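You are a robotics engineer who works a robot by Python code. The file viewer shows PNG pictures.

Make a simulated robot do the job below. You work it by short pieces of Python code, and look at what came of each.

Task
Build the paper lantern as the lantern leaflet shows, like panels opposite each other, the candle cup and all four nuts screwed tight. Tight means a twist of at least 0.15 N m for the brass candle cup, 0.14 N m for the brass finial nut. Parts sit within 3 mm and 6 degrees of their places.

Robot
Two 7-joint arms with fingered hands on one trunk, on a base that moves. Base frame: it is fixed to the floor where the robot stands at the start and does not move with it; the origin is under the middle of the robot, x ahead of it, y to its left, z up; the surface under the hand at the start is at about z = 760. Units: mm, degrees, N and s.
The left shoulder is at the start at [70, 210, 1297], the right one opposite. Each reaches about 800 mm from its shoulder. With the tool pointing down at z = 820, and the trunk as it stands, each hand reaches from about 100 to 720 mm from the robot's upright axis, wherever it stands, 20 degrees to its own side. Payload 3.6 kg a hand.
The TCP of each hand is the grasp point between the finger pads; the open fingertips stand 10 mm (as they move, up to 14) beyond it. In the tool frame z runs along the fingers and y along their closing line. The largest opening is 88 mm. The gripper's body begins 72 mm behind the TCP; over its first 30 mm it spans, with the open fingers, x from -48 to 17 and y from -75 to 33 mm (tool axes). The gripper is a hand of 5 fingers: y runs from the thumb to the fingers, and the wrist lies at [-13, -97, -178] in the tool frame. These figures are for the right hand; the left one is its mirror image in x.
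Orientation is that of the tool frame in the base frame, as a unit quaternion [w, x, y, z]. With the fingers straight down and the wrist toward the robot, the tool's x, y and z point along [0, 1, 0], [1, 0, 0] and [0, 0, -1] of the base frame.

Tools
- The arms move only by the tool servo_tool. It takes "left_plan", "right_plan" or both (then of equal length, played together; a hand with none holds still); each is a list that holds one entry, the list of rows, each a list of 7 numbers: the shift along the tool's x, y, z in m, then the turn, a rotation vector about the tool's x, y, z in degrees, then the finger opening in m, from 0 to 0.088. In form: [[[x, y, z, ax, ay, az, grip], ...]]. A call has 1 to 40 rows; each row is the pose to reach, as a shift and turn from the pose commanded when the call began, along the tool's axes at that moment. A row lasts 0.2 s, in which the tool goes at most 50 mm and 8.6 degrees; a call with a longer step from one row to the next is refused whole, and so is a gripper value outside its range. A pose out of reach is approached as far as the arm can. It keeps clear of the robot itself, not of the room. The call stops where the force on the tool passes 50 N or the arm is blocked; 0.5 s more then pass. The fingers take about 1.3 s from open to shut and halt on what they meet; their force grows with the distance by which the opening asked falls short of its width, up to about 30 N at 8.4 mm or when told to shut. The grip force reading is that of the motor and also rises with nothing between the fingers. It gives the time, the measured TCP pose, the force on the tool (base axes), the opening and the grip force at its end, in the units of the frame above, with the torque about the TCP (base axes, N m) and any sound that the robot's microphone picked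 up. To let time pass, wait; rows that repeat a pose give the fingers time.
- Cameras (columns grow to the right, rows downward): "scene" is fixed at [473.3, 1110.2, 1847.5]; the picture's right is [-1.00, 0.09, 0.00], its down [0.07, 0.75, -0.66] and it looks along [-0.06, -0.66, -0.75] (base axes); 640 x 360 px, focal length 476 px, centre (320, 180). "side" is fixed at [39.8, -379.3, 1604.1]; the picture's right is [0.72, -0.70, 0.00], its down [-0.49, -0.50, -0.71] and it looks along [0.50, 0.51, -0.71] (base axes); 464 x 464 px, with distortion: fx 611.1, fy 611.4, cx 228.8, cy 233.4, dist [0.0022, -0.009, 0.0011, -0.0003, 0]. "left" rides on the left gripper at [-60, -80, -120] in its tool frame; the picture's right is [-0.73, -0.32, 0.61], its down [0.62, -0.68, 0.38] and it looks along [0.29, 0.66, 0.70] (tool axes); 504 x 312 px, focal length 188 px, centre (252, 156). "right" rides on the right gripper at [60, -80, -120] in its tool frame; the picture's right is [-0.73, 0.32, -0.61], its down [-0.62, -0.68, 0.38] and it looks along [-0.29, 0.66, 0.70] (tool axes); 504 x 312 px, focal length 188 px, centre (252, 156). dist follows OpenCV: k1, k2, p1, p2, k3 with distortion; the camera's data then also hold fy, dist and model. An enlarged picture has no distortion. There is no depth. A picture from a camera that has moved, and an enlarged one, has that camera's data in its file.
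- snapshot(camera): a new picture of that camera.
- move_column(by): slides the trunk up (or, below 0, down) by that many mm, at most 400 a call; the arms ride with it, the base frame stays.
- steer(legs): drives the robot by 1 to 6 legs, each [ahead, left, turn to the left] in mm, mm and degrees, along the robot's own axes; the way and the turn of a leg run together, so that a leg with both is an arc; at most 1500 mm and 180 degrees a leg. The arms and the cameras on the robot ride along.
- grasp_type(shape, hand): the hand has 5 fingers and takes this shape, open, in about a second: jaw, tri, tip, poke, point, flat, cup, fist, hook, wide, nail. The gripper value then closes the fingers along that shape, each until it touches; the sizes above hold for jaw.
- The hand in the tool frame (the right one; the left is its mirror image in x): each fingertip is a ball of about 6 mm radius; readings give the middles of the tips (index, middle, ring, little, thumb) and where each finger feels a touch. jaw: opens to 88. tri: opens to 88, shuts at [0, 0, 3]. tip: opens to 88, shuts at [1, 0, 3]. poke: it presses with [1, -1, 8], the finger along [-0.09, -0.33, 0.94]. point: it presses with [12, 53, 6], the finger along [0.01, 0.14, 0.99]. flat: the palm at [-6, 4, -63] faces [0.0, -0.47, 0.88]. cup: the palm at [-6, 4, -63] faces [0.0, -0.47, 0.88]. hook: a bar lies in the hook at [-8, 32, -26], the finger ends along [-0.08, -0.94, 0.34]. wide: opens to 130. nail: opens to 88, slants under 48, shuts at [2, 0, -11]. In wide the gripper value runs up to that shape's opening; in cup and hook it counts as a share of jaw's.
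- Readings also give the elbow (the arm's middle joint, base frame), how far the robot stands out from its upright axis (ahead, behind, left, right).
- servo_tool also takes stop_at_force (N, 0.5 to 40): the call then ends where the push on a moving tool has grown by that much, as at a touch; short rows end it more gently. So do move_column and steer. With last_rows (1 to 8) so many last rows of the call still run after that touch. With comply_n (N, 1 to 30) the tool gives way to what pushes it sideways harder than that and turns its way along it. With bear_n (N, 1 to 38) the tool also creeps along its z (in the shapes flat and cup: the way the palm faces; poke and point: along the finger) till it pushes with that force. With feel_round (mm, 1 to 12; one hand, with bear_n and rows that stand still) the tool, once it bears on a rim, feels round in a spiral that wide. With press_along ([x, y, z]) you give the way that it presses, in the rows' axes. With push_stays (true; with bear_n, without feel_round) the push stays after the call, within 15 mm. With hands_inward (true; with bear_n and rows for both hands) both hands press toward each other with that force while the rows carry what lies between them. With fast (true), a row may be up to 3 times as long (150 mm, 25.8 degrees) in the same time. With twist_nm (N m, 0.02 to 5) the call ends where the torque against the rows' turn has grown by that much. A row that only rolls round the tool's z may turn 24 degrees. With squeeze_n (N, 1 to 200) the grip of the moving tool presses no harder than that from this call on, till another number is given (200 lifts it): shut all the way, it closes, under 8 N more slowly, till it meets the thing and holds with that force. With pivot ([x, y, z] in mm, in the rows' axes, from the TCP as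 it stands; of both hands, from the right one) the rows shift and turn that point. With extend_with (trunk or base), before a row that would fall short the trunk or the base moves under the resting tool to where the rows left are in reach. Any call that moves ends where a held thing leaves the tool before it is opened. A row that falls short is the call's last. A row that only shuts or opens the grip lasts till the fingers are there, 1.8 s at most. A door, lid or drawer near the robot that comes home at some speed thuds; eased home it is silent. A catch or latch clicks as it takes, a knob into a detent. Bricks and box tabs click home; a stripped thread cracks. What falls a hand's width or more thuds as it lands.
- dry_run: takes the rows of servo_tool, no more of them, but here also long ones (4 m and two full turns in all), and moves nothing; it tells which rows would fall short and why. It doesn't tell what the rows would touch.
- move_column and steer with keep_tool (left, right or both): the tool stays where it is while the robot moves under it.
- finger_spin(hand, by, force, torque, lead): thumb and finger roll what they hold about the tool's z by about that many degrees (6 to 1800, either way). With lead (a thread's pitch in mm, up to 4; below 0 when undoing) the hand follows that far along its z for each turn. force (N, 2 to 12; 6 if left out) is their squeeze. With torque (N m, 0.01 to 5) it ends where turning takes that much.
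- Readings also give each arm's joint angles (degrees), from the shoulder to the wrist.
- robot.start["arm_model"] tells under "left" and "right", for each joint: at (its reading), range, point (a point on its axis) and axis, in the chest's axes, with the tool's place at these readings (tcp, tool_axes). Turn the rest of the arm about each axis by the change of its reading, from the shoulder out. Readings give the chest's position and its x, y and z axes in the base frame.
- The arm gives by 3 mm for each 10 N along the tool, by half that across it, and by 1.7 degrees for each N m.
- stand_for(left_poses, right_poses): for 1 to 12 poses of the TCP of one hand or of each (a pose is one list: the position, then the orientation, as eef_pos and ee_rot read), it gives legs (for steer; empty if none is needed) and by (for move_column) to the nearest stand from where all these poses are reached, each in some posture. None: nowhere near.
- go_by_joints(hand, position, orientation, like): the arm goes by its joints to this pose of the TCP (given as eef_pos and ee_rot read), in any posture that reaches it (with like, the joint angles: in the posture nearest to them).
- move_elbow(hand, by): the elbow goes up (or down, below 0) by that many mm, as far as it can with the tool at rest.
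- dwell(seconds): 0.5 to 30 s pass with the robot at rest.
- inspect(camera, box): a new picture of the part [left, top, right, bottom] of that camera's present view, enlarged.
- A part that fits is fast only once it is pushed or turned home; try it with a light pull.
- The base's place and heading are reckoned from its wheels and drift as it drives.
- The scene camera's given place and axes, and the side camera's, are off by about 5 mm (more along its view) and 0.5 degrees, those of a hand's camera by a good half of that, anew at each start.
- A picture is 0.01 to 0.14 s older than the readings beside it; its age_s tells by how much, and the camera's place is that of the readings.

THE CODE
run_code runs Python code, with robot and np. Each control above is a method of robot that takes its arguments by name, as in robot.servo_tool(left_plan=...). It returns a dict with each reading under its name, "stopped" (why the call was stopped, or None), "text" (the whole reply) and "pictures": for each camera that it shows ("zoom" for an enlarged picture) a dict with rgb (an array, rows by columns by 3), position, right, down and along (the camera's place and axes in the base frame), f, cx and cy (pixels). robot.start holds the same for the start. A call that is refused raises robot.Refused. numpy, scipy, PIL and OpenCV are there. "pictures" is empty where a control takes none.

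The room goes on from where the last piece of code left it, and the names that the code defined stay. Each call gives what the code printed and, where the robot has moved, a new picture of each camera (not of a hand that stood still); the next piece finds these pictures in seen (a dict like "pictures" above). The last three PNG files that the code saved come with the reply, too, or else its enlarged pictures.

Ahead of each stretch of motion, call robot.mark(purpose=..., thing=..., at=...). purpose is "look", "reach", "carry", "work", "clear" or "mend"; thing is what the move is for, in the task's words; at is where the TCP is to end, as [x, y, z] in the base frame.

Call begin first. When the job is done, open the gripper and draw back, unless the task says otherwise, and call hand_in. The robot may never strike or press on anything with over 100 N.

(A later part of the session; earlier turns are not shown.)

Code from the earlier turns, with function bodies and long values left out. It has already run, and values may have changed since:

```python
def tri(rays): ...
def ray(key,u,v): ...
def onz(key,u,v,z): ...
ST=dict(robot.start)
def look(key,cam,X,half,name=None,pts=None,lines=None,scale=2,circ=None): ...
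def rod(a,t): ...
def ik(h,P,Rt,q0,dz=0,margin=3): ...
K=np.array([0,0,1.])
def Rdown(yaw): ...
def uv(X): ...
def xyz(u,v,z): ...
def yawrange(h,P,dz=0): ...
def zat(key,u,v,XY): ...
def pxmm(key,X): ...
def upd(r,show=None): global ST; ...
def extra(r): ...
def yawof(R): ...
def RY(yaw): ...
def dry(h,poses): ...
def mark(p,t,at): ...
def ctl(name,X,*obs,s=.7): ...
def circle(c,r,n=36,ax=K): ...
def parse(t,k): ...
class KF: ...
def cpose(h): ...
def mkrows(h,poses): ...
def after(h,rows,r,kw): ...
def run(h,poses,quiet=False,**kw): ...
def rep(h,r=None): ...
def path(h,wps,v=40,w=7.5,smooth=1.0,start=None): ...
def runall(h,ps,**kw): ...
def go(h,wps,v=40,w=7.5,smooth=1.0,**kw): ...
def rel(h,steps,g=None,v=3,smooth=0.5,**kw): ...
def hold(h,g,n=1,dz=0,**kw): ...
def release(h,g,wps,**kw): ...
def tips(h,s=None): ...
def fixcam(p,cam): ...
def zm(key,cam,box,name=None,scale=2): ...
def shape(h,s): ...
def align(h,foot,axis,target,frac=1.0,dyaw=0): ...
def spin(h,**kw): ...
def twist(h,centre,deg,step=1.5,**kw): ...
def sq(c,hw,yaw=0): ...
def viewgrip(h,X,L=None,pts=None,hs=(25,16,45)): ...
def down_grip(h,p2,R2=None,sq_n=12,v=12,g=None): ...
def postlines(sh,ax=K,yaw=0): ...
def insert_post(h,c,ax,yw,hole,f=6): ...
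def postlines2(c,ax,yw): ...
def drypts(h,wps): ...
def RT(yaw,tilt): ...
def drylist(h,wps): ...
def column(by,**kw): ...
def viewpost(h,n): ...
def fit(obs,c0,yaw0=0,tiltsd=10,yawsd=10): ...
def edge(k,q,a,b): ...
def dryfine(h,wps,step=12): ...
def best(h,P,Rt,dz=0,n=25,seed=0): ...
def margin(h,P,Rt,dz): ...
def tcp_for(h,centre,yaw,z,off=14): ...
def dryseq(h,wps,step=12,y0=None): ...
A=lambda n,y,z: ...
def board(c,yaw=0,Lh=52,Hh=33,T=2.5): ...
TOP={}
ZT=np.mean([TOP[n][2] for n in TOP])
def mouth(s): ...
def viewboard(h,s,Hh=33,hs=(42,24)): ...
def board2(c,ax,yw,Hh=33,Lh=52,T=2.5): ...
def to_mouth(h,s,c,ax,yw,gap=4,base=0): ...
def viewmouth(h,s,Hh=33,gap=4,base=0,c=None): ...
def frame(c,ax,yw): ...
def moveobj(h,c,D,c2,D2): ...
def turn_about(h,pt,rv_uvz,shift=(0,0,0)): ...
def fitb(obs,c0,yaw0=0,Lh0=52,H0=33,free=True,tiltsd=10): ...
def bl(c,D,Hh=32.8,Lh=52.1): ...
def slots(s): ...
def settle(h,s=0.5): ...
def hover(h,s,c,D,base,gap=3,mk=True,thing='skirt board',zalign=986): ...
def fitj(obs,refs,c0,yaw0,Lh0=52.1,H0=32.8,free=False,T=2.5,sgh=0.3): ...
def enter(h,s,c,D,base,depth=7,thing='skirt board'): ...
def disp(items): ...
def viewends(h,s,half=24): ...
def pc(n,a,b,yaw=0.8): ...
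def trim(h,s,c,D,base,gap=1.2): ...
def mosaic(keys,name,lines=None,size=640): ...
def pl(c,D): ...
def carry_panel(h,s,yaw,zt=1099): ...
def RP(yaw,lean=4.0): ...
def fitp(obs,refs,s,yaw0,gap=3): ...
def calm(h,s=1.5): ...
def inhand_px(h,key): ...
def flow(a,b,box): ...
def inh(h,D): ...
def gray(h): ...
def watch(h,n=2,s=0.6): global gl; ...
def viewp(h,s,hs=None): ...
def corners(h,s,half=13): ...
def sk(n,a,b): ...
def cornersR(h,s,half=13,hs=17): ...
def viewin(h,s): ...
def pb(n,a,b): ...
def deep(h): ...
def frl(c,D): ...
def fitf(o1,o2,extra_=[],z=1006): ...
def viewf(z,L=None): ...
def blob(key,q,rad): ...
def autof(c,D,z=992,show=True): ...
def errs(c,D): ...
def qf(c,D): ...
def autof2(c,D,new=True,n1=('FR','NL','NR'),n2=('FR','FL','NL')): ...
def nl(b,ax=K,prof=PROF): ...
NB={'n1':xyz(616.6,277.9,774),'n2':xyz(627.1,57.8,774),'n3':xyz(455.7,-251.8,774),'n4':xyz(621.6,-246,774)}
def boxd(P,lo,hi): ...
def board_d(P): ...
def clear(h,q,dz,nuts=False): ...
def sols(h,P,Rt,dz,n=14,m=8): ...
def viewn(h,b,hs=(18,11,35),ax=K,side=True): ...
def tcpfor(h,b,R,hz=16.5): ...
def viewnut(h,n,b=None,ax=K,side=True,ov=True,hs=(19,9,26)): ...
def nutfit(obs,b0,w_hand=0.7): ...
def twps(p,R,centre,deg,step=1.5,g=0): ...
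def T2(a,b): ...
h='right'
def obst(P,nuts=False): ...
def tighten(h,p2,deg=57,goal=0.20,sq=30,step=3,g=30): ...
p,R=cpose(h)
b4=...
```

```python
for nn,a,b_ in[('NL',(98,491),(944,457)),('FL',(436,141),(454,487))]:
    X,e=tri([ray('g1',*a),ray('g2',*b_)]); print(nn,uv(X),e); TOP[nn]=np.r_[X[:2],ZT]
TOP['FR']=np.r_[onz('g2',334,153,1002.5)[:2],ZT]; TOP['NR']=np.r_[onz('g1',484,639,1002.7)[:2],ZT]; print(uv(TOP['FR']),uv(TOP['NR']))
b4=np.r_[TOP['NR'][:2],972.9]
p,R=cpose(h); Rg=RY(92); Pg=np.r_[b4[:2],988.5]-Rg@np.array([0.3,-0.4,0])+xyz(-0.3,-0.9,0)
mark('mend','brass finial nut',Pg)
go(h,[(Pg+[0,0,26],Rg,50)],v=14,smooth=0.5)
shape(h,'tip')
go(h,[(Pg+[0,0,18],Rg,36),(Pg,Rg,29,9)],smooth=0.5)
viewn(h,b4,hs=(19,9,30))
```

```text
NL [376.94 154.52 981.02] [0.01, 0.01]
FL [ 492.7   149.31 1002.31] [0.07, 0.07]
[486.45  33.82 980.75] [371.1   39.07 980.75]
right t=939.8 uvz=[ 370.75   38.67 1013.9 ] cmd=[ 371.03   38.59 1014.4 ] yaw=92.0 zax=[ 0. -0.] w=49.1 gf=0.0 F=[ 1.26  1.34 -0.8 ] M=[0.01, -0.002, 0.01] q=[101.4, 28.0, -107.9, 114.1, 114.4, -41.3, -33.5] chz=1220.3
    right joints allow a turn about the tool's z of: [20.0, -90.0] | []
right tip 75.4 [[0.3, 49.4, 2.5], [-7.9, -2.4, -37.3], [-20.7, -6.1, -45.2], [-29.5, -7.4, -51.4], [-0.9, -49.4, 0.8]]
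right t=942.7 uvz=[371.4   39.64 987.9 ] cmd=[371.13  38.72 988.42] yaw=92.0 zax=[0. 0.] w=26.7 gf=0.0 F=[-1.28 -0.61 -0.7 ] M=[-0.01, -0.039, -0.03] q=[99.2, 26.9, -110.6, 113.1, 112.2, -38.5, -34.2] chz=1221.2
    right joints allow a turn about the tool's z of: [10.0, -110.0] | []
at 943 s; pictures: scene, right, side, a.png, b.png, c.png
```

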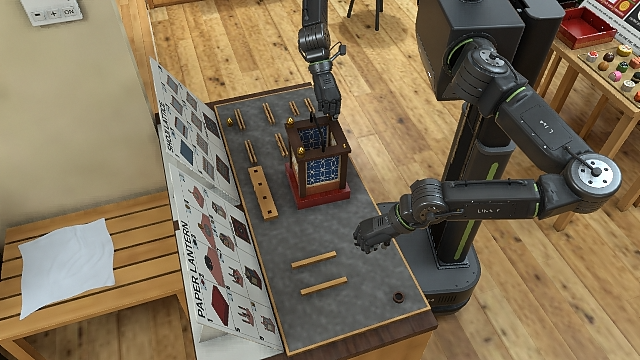

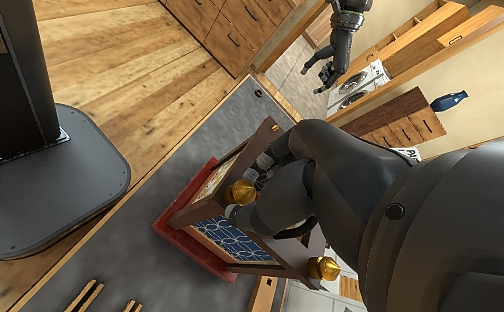

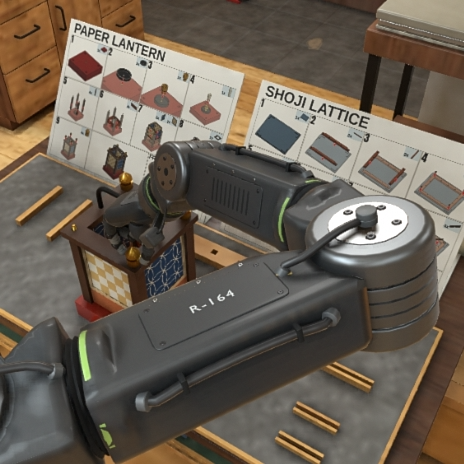

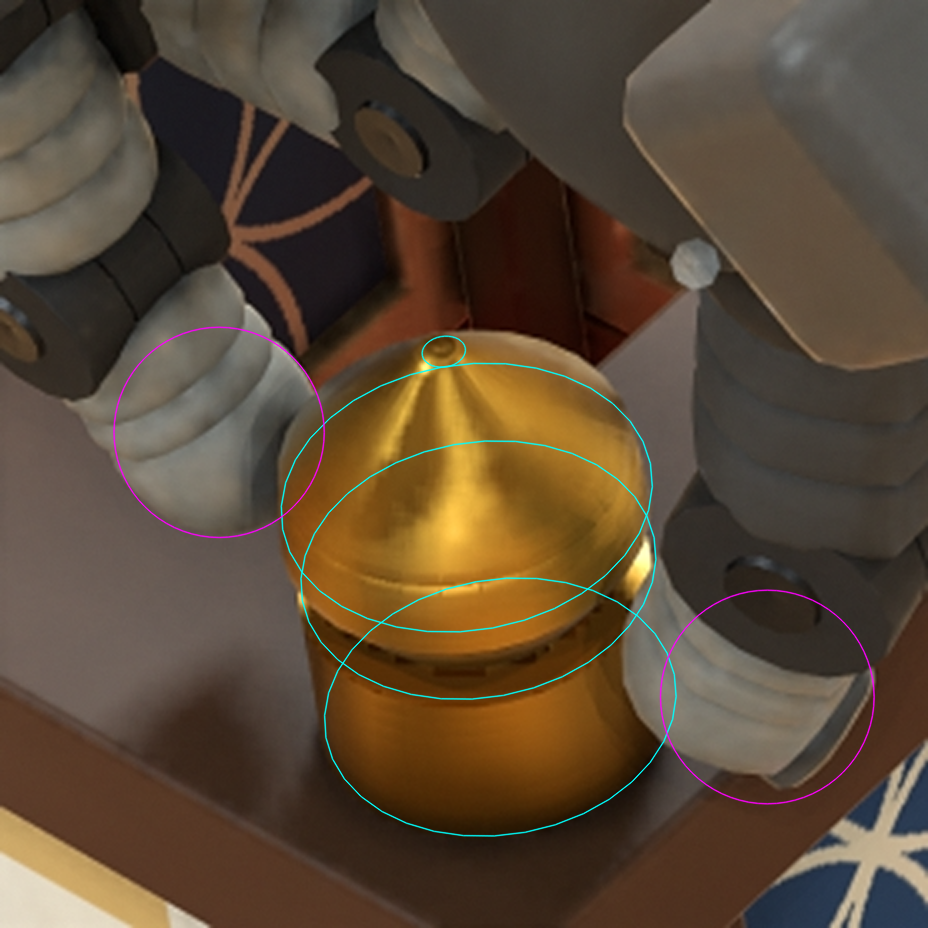

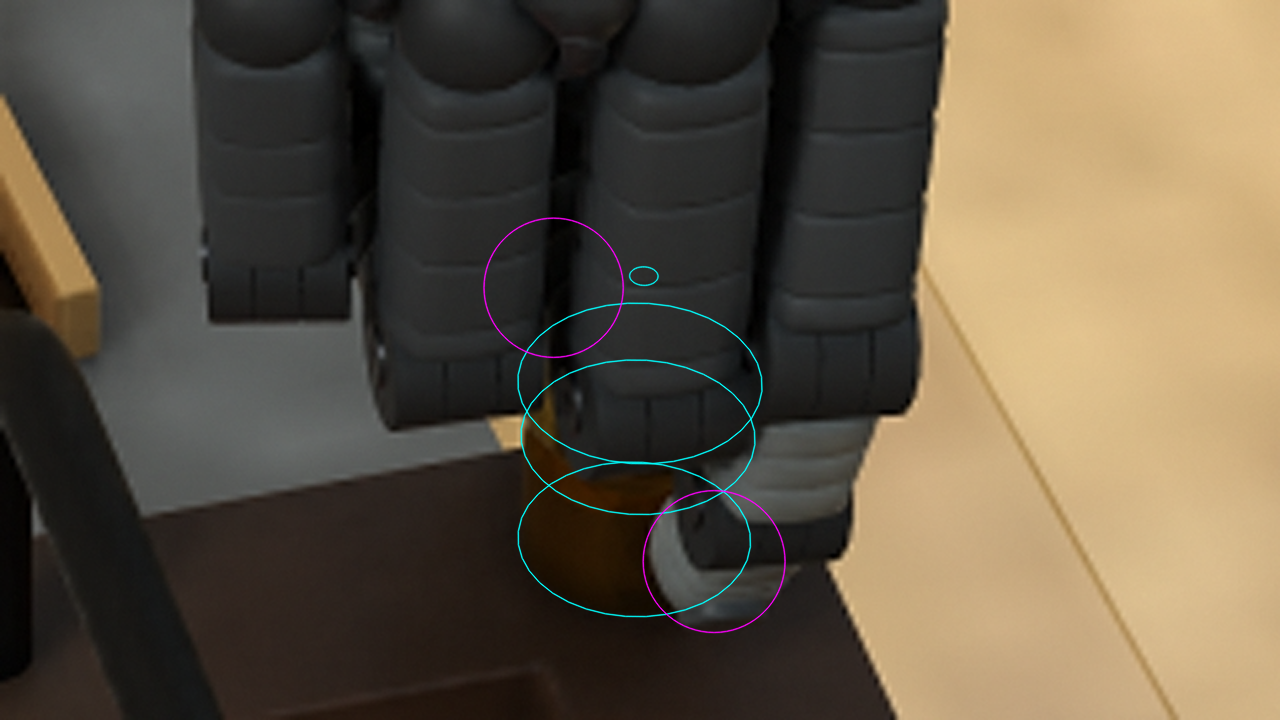

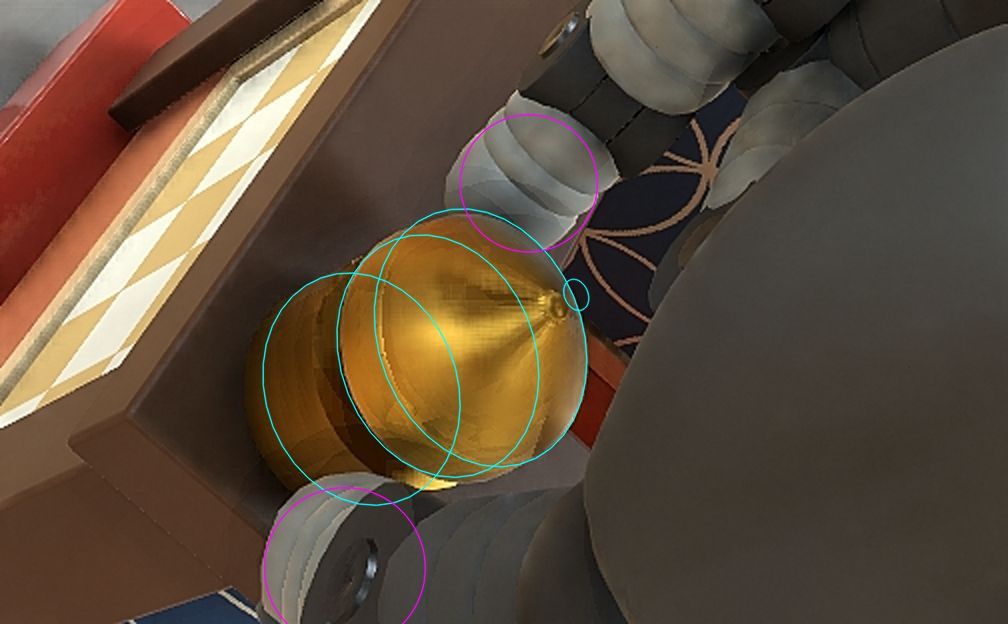

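```python
for i in range(3):
    r=robot.inspect(camera='right',box=[230,150,260,170]); print([k for k in r if 'moment' in k], r.get('right_moment'), r.get('time_s'))
r=robot.snapshot(camera='right'); print(r.get('right_moment'), r['text'][:200])
```

```text
[] None None
[] None None
[] None None
None taken
at 943 s; pictures: 1392_zoom.png, 1393_zoom.png, 1394_zoom.png
```

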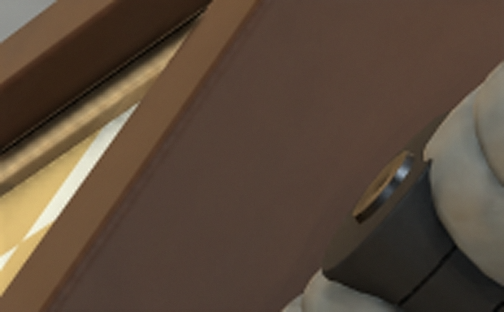

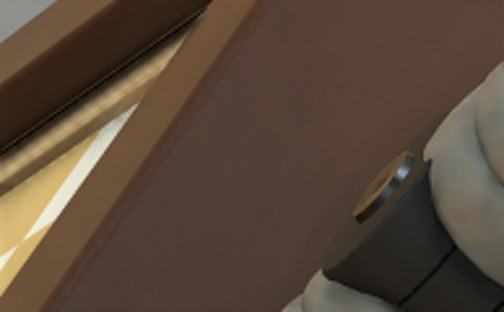

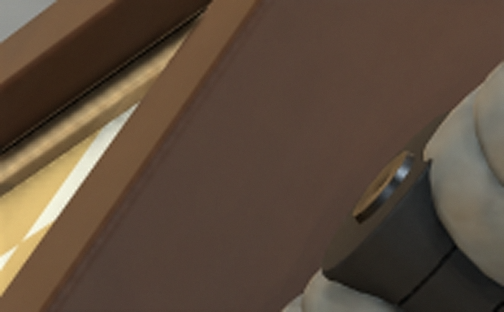

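```python
def tighten(h,p2,deg=66,goal=0.18,sq=30,step=3,g=30):
    _,R=cpose(h)
    r=run(h,[(p2,R,0),(p2,R,0),(p2,R,0)],squeeze_n=sq)
    t=np.array(ST[h+'_fingertips'],float); m=(t[0]+t[4])/2; m0=ST[h+'_moment'][2]; print('mid',m,ST[h+'_width'],m0)
    if ST[h+'_width']<10.5 or r['stopped']:
        p,R=cpose(h); run(h,[(p,R,g)]); return None
    p,R=cpose(h); c=p+R@np.r_[np.clip(0.5*m[:2]+[0,-0.2],-1.5,1.5),0]
    r=run(h,twps(p,R,c,deg,step=step),twist_nm=float(np.clip(goal-0.85*m0,0.09,0.26))); print(r['stopped'])
    if r['stopped'] and 'torque' in r['stopped'] and ST[h+'_moment'][2]<0.165:
        p,R=cpose(h); r=run(h,twps(p,R,c,8,step=2),twist_nm=0.04); print(r['stopped'])
    p,R=cpose(h); run(h,[(p,R,g)]); return r
p,R=cpose(h); mark('work','brass finial nut',p)
r=tighten(h,p)
viewn(h,b4,hs=(19,9,30))
```

```text
right t=944.8 uvz=[371.45  39.42 987.6 ] cmd=[371.17  38.81 988.32] yaw=92.1 zax=[0.   0.01] w=13.1 gf=26.9 F=[-0.12 -0.49  0.  ] M=[0.107, 0.015, 0.02] q=[99.1, 26.9, -110.6, 113.1, 112.2, -38.4, -34.3] chz=1221.2
    right joints allow a turn about the tool's z of: [10.0, -110.0] | ['right_touch: [[0.5, 10.2, 1.9], -, -, -, [-0.3, -10.3, 0.4]]']
mid [0.35 0.25 2.35] 13.1 0.02
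   (pose differs from commanded) [-1.07  0.73 -1.02] [0.24 0.03 3.13]
right t=947.9 uvz=[370.11  39.44 987.3 ] cmd=[370.14  39.42 987.33] yaw=65.2 zax=[-0.03  0.25] w=11.7 gf=29.7 F=[ 0.07 -0.12 -0.5 ] M=[0.109, -0.017, 0.21] q=[110.8, 24.5, -122.6, 123.7, 74.1, -25.0, 28.9] chz=1220.3
    right joints allow a turn about the tool's z of: [150.0, 0.0] | stopped in row 10 (right hand): the torque grew by the amount asked; the commanded pose is now the measured one | ['right_touch: [[1.2, 10.7, 1.9], -, -, -, [-3.8, -9.3, 0.6]]']
stopped in row 10 (right hand): the torque grew by the amount asked; the commanded pose is now the measured one
right t=949.6 uvz=[370.36  39.18 987.7 ] cmd=[370.25  39.3  987.51] yaw=65.1 zax=[-0.02  0.13] w=29.6 gf=0.1 F=[ 0.34 -0.7   0.3 ] M=[0.029, 0.034, 0.0] q=[110.9, 24.4, -122.6, 123.7, 74.0, -25.4, 29.3] chz=1220.3
    right joints allow a turn about the tool's z of: [150.0, 0.0] | []
at 950 s; pictures: scene, right, side, a.png, b.png, c.png
```

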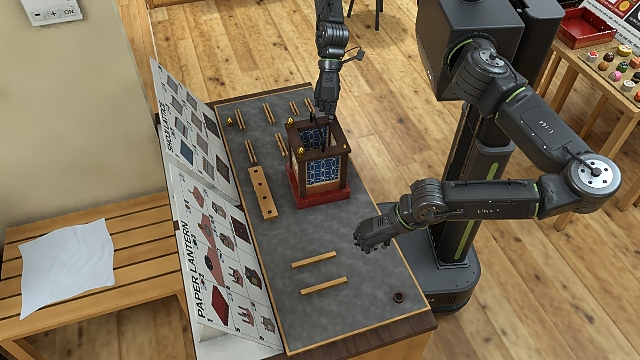

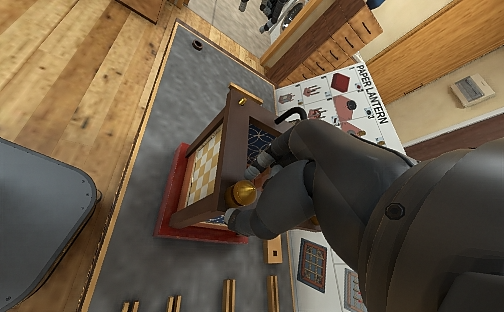

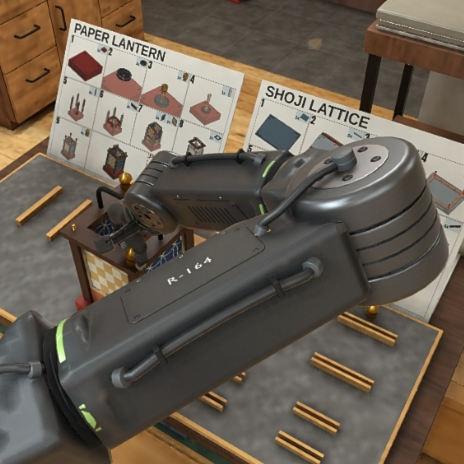

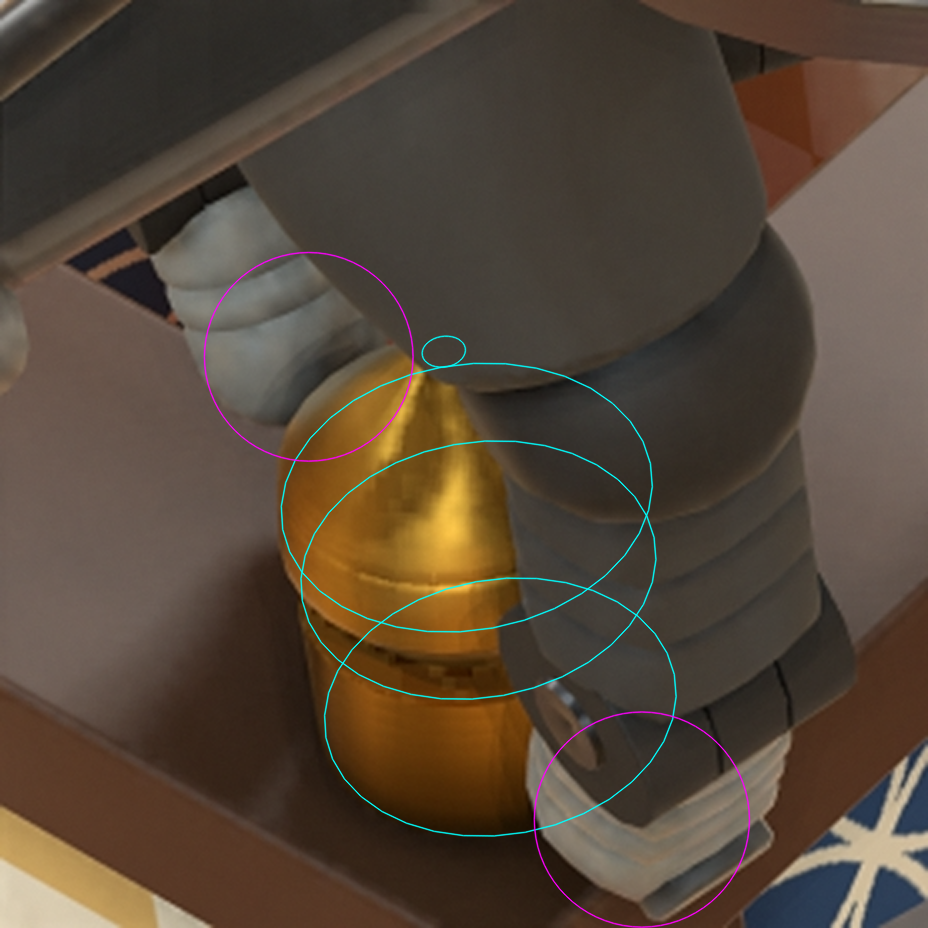

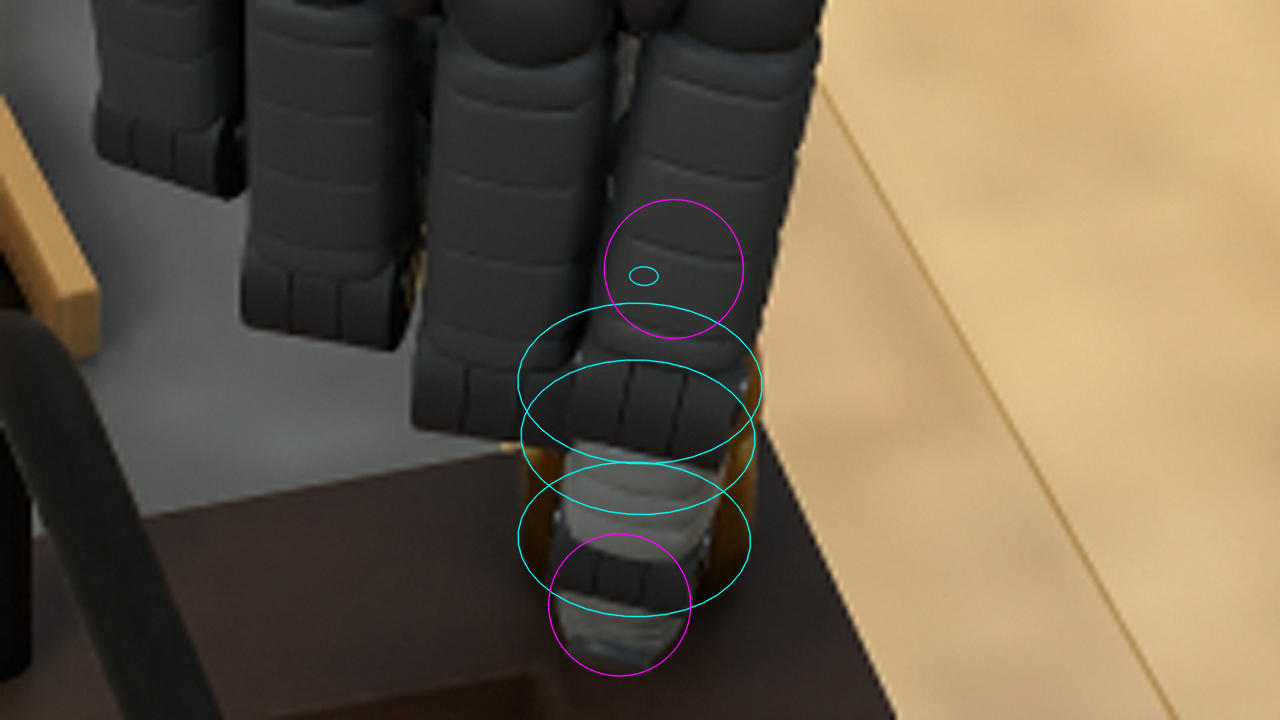

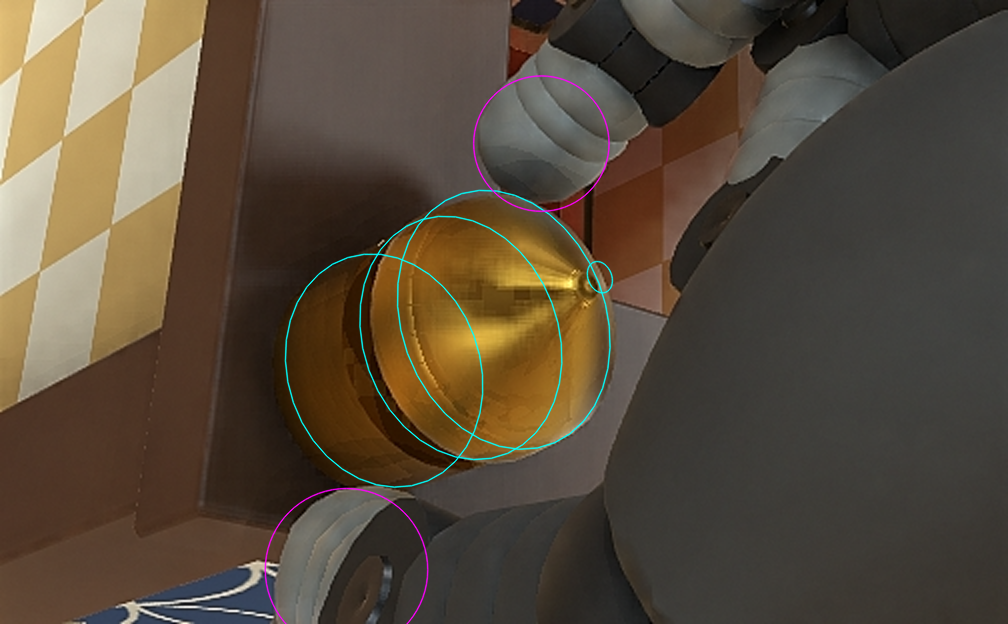

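```python
look('f1','side',NB['n4']+[0,0,15],24,'a.png',lines=nl(NB['n4'],K)); look('f2','scene',NB['n4']+[0,0,15],14,'b.png',lines=nl(NB['n4'],K))
```

```text
at 950 s; pictures: a.png, b.png
```

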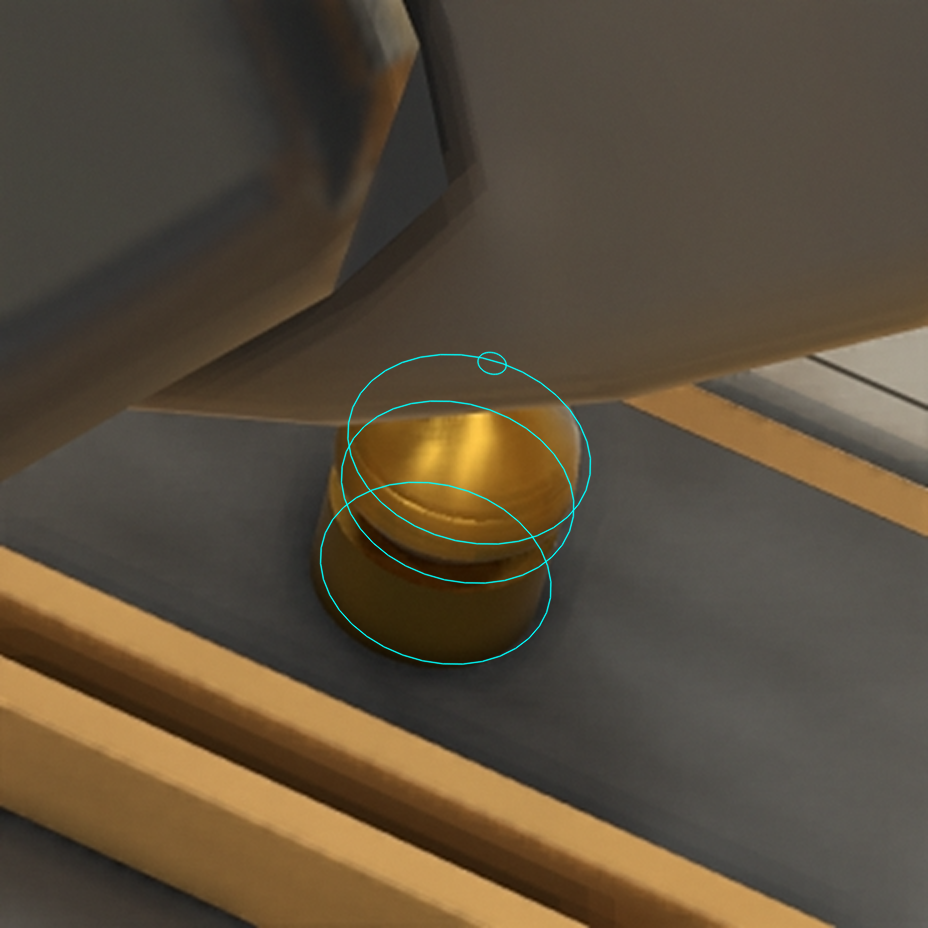

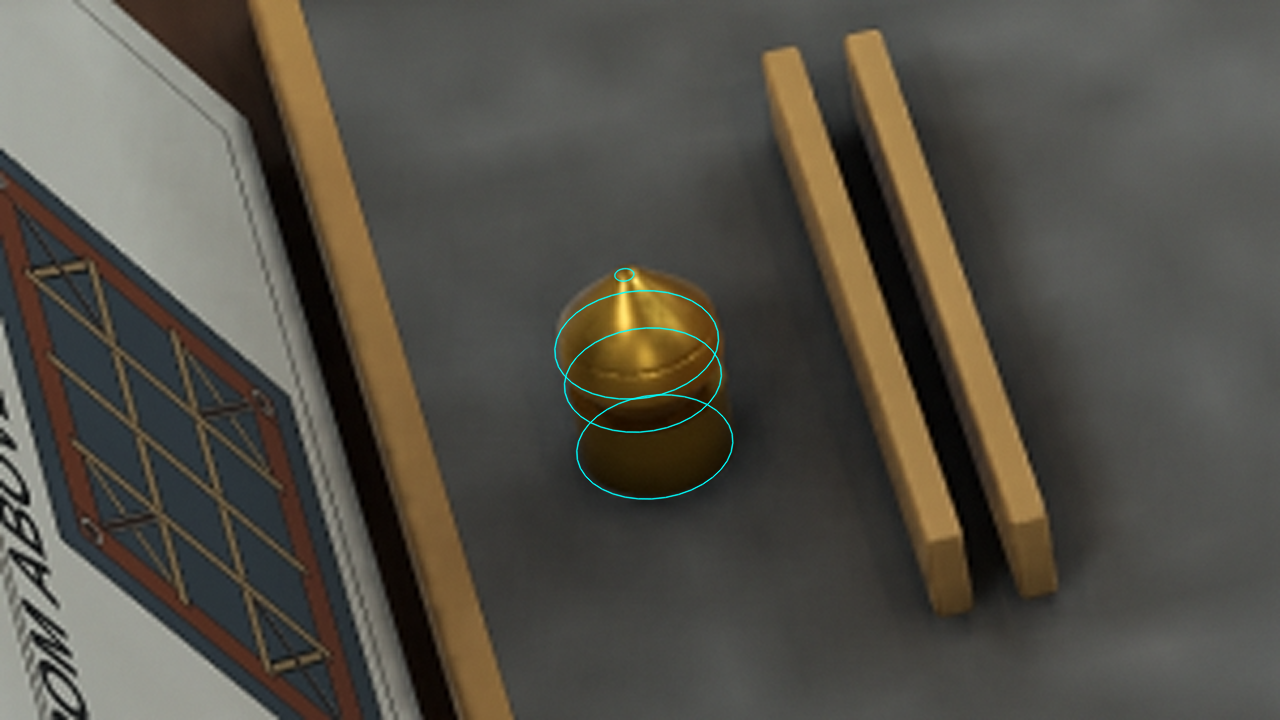

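```python
b,ax=nutfit([('f1',(440,665),'rim'),('f1',(335,615),'rim'),('f1',(318,540),'side'),('f1',(546,585),'side'),('f1',(450,589),'top'),('f2',(628,273),'tip'),('f2',(650,496),'rim')],NB['n4'])
print(uv(onz('f2',628,273,804.0)))
NB['n4']=np.r_[onz('f2',628,273,804.3)[:2]*0.5+(b+ax*15)[:2]*0.5,774]; print(uv(NB['n4']))
print('bar',uv(onz('f2',763,54,791)),uv(onz('f2',925,543,791)),'mat rim',uv(onz('f2',345,150,776)),uv(onz('f2',490,650,776)),'board foot',uv(onz('f2',248,120,762)))
for y in (-10,0,15,30,45,60):
    R=RY(y); Pg=tcpfor(h,NB['n4'],R); q,e=ik(h,Pg,R,[65,43,-96,64,100,-52,-60]); print(y,margin(h,Pg,R,0),q.round(),round(e,3),clear(h,q,0)[0])
```

```text
nut [ 620.77 -245.6   774.08] lean [ 0.28 -1.43] sd [0.3  0.18 0.19 0.77 0.87] res [0.2 0.  0.1 0.3 0.4 0.2 0.2]
[ 621.16 -245.39  804.  ]
[ 621.02 -245.51  774.  ]
bar [ 594.3 -297.7  791. ] [ 594.62 -198.35  791.  ] mat rim [ 648.79 -313.75  776.  ] [ 649.4  -212.52  776.  ] board foot [ 658.93 -340.64  762.  ]
-10 15 [  70.   20. -105.   44.   63.  -29.   45.] 0.001 {'upper': (279, 457), 'fore': (215, 171), 'wrist': (220, 80), 'cam': (176, 141), 'little': (317, 58), 'index': (294, 21)}
0 15 [  69.   20. -104.   41.   79.  -25.   20.] 0.0 {'upper': (279, 457), 'fore': (233, 170), 'wrist': (238, 78), 'cam': (187, 151), 'little': (318, 51), 'index': (288, 22)}
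15 15 [ 65.  17. -91.  31. 102. -30. -26.] 0.0 {'upper': (262, 450), 'fore': (248, 164), 'wrist': (257, 74), 'cam': (208, 162), 'little': (317, 43), 'index': (279, 25)}
30 0 [ 62.  15. -78.  24. 108. -41. -55.] 0.047 {'upper': (249, 444), 'fore': (244, 163), 'wrist': (255, 79), 'cam': (226, 178), 'little': (302, 47), 'index': (257, 40)}
45 0 [ 61.  18. -77.  28. 112. -49. -70.] 0.133 {'upper': (262, 450), 'fore': (255, 168), 'wrist': (242, 94), 'cam': (240, 199), 'little': (273, 64), 'index': (225, 68)}
60 0 [ 63.  18. -79.  28. 118. -58. -84.] 0.205 {'upper': (266, 452), 'fore': (260, 170), 'wrist': (234, 108), 'cam': (256, 214), 'little': (250, 82), 'index': (204, 97)}
at 950 s; pictures: none, as the robot has not moved
```

```python
p,R=cpose(h)
Rg=RY(-38); Pg=tcpfor(h,NB['n4'],Rg,16.5)+R@np.zeros(3)
wp=[(p+[0,0,42],R,32,20),(xyz(430,-90,1025),RY(35),32),(xyz(590,-235,900),RY(-25),32),(Pg+[0,0,50],Rg,32,25),(Pg+[0,0,25],Rg,32,12)]
pa=path(h,wp,v=42,w=7.8)
q=ST[h+'_joint angles']
for P_,R_,g in pa[::2]+[pa[-1],(Pg,Rg,0)]:
    q,e=ik(h,P_,R_,q); print(uv(P_).round(),round(yawof(R_)),q.round(),round(e,4),clear(h,q,0,True)[0])
r=dry(h,pa+[(Pg,Rg,28)])
```

```text
[370.  39. 993.] 65 [ 112.   24. -123.  123.   76.  -25.   28.] 0.0007 {'upper': (362, 568), 'fore': (136, 431), 'wrist': (46, 372), 'cam': (114, 477), 'little': (26, 348), 'index': (13, 364)}
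[ 373.   33. 1022.] 64 [ 116.   26. -122.  124.   84.  -26.   24.] 0.0001 {'upper': (370, 590), 'fore': (164, 445), 'wrist': (76, 384), 'cam': (138, 490), 'little': (53, 360), 'index': (42, 376)}
[ 398.  -20. 1027.] 51 [ 119.   33. -125.  124.   80.  -28.   31.] 0.0002 {'upper': (378, 614), 'fore': (189, 443), 'wrist': (100, 372), 'cam': (146, 478), 'little': (85, 343), 'index': (40, 351)}
[ 429.  -82. 1022.] 36 [ 119.   39. -129.  122.   74.  -31.   42.] 0.0005 {'upper': (380, 630), 'fore': (212, 431), 'wrist': (134, 349), 'cam': (151, 451), 'little': (137, 318), 'index': (83, 315)}
[ 468. -124.  996.] 21 [ 114.   40. -129.  115.   64.  -34.   57.] 0.0005 {'upper': (379, 613), 'fore': (208, 397), 'wrist': (148, 309), 'cam': (139, 401), 'little': (171, 277), 'index': (118, 263)}
[ 508. -161.  964.] 6 [ 108.   37. -128.  106.   57.  -39.   70.] 0.0007 {'upper': (374, 586), 'fore': (198, 354), 'wrist': (164, 262), 'cam': (130, 341), 'little': (207, 234), 'index': (163, 208)}
[ 549. -197.  932.] -9 [ 101.   33. -127.   94.   55.  -43.   79.] 0.0009 {'upper': (362, 554), 'fore': (192, 305), 'wrist': (185, 214), 'cam': (131, 276), 'little': (250, 191), 'index': (219, 156)}
[ 587. -230.  899.] -24 [  94.   27. -126.   78.   57.  -45.   85.] 0.0 {'upper': (340, 518), 'fore': (188, 252), 'wrist': (193, 165), 'cam': (145, 209), 'little': (289, 151), 'index': (272, 107)}
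[ 611. -243.  858.] -34 [  87.   19. -125.   62.   60.  -46.   88.] 0.0009 {'upper': (302, 482), 'fore': (175, 205), 'wrist': (180, 123), 'cam': (160, 154), 'little': (305, 115), 'index': (298, 66)}
[ 620. -246.  827.] -38 [  81.   14. -124.   51.   62.  -45.   88.] 0.0004 {'upper': (269, 460), 'fore': (171, 178), 'wrist': (176, 98), 'cam': (168, 124), 'little': (309, 93), 'index': (307, 43)}
[ 620. -246.  816.] -38 [  79.   13. -124.   48.   62.  -44.   88.] 0.001 {'upper': (260, 455), 'fore': (171, 173), 'wrist': (176, 93), 'cam': (168, 118), 'little': (309, 88), 'index': (307, 38)}
[ 620. -246.  816.] -38 [  79.   13. -124.   48.   62.  -44.   88.] 0.001 {'upper': (260, 455), 'fore': (171, 173), 'wrist': (176, 93), 'cam': (168, 118), 'little': (309, 88), 'index': (307, 38)}
[ 620. -246.  790.] -38 [  75.   11. -124.   41.   63.  -41.   86.] 0.0002 {'upper': (237, 445), 'fore': (171, 160), 'wrist': (176, 80), 'cam': (168, 105), 'little': (310, 75), 'index': (307, 25)}
dry 22 : every row is in reach | right fingertips at the last pose, as now bent (base frame): [[681.0, -101.0, 788.0], [655.0, -97.0, 832.0], [648.0, -109.0, 839.0], [642.0, -117.0, 844.0], [642.0, -83.0, 789.0]]
at 950 s; pictures: scene, side
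```

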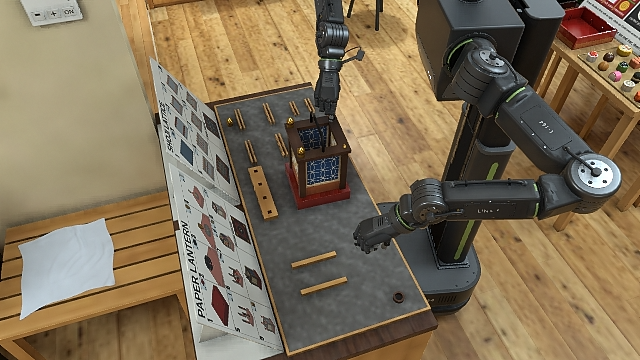

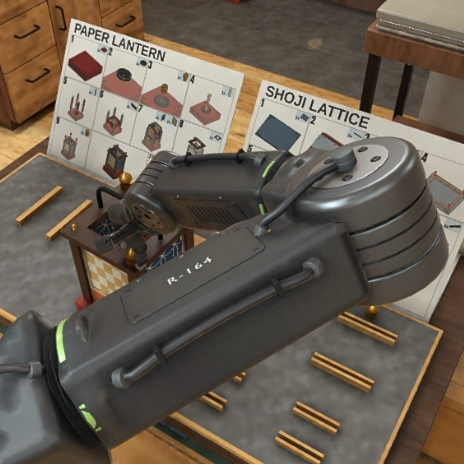

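```python
mark('reach','brass finial nut',Pg)
runall(h,pa)
viewn(h,NB['n4'],hs=(26,12,38))
```

```text
(pose differs from commanded) [-1.15 -2.96  1.6 ] [ 0.11 -0.33 -0.65]
right t=954.2 uvz=[ 619.25 -249.26  817.1 ] cmd=[ 619.29 -249.17  817.05] yaw=-38.6 zax=[0.3 0.1] w=29.9 gf=0.1 F=[ 1.48 -0.26 -0.2 ] M=[-0.073, 0.039, 0.01] q=[77.8, 15.9, -118.4, 50.2, 56.6, -46.4, 87.4] chz=1221.6
    right joints allow a turn about the tool's z of: [30.0, -30.0] | []
at 954 s; pictures: scene, right, side, a.png, b.png, c.png
```

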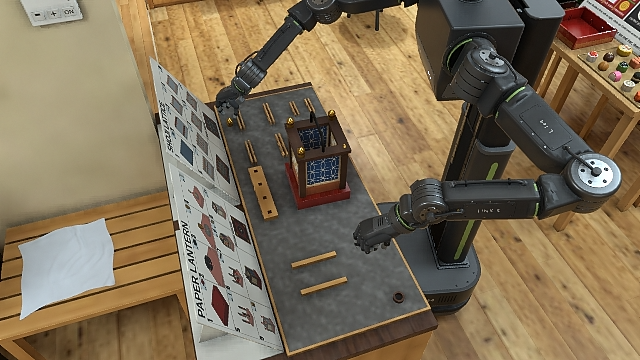

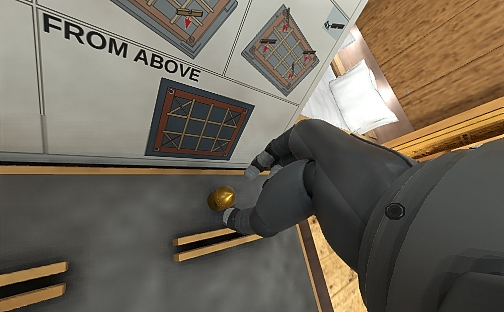

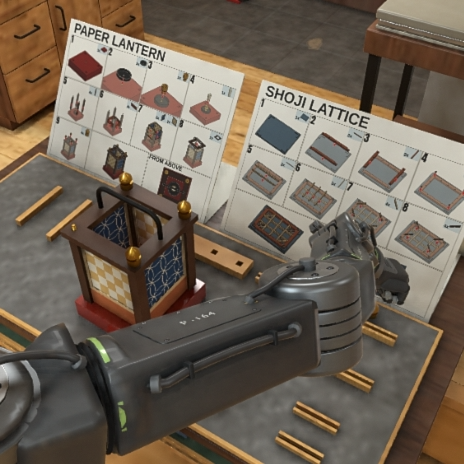

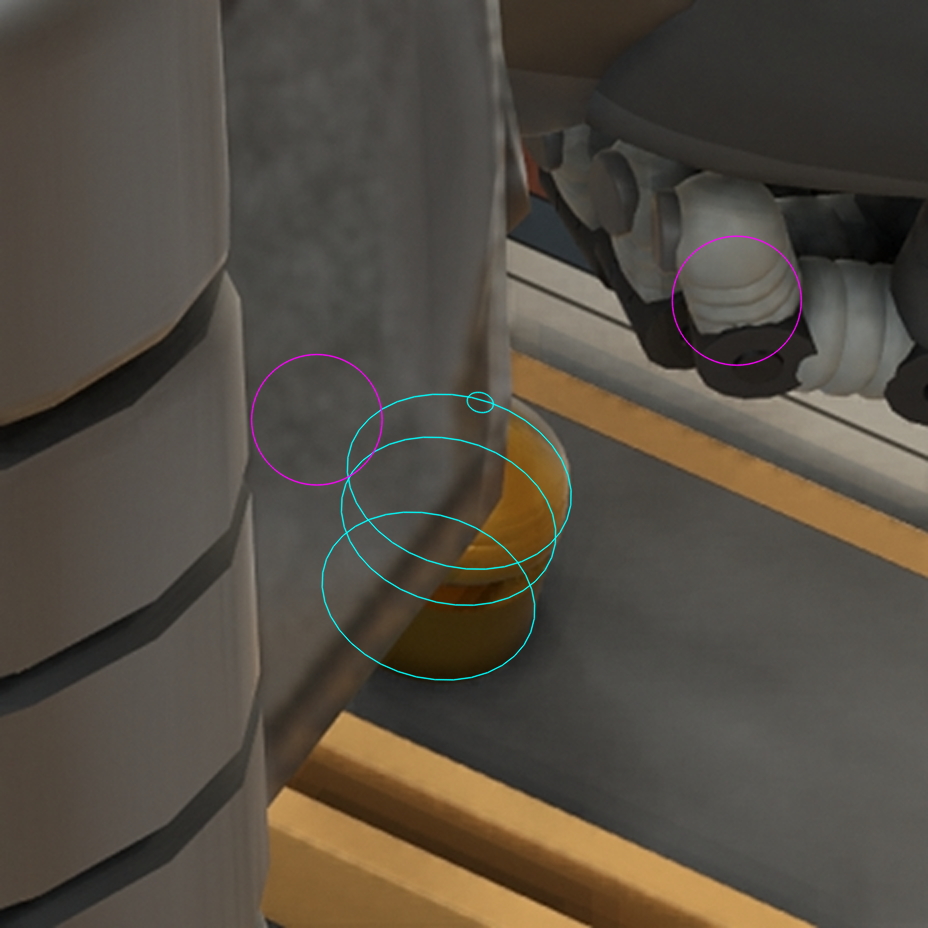

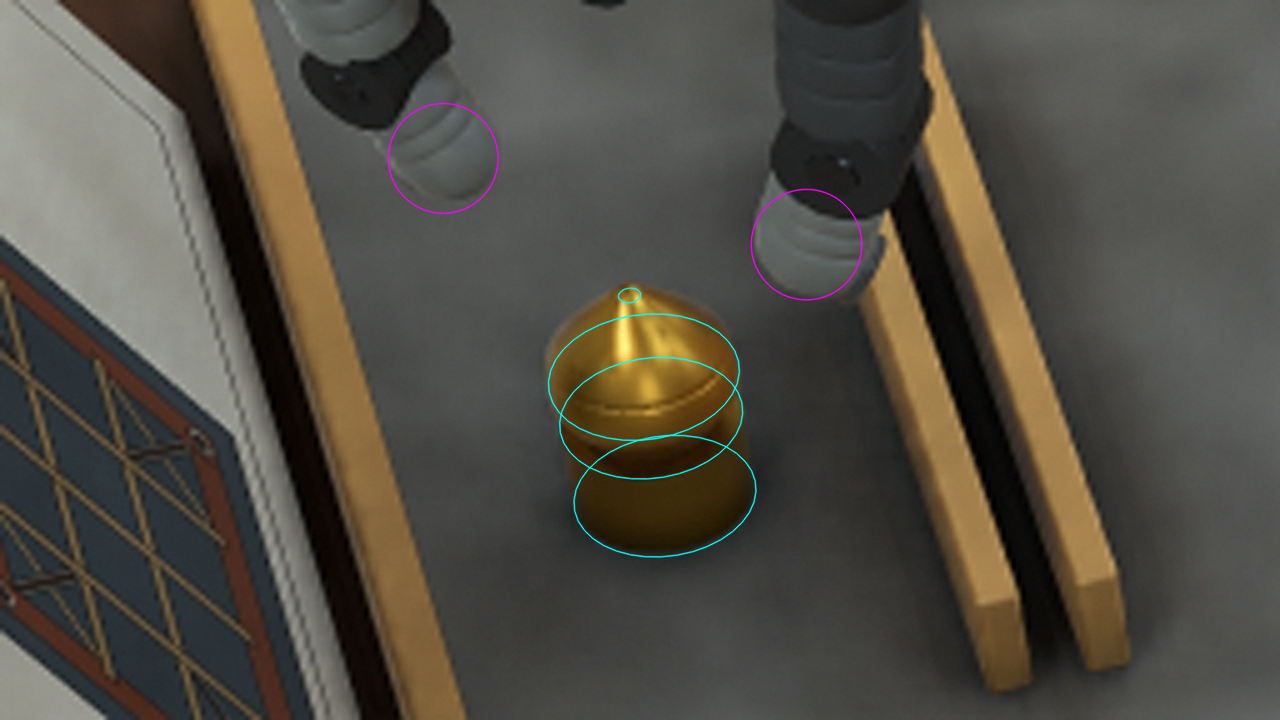

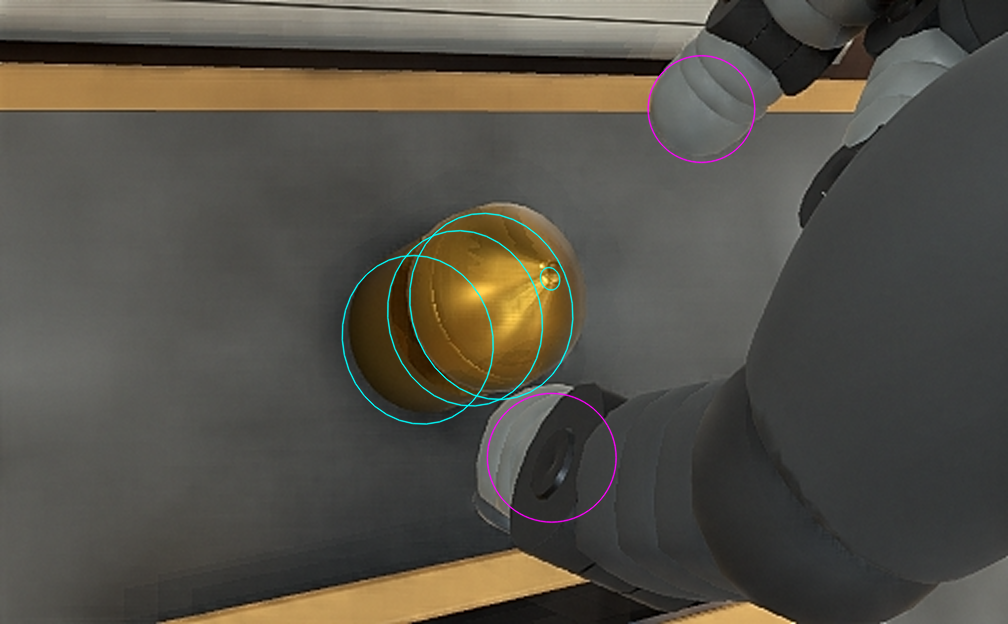

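```python
p,R=cpose(h); Pg=np.r_[(p+xyz(2.8,2.7,0))[:2],790.7]
r=go(h,[(Pg+[0,0,14],Rg,30,8),(Pg,Rg,28,6)],smooth=0.5,stop_at_force=4)
viewn(h,NB['n4'],hs=(26,12,32),side=False)
```

```text
right t=955.9 uvz=[ 622.76 -245.49  789.6 ] cmd=[ 622.42 -245.99  790.16] yaw=-37.8 zax=[ 0.02 -0.04] w=26.7 gf=0.1 F=[ 0.19 -0.05  0.  ] M=[0.015, 0.017, -0.01] q=[73.2, 12.1, -117.4, 41.4, 57.3, -42.8, 83.6] chz=1221.6
    right joints allow a turn about the tool's z of: [20.0, -30.0] | []
at 956 s; pictures: scene, right, side, b.png, c.png
```

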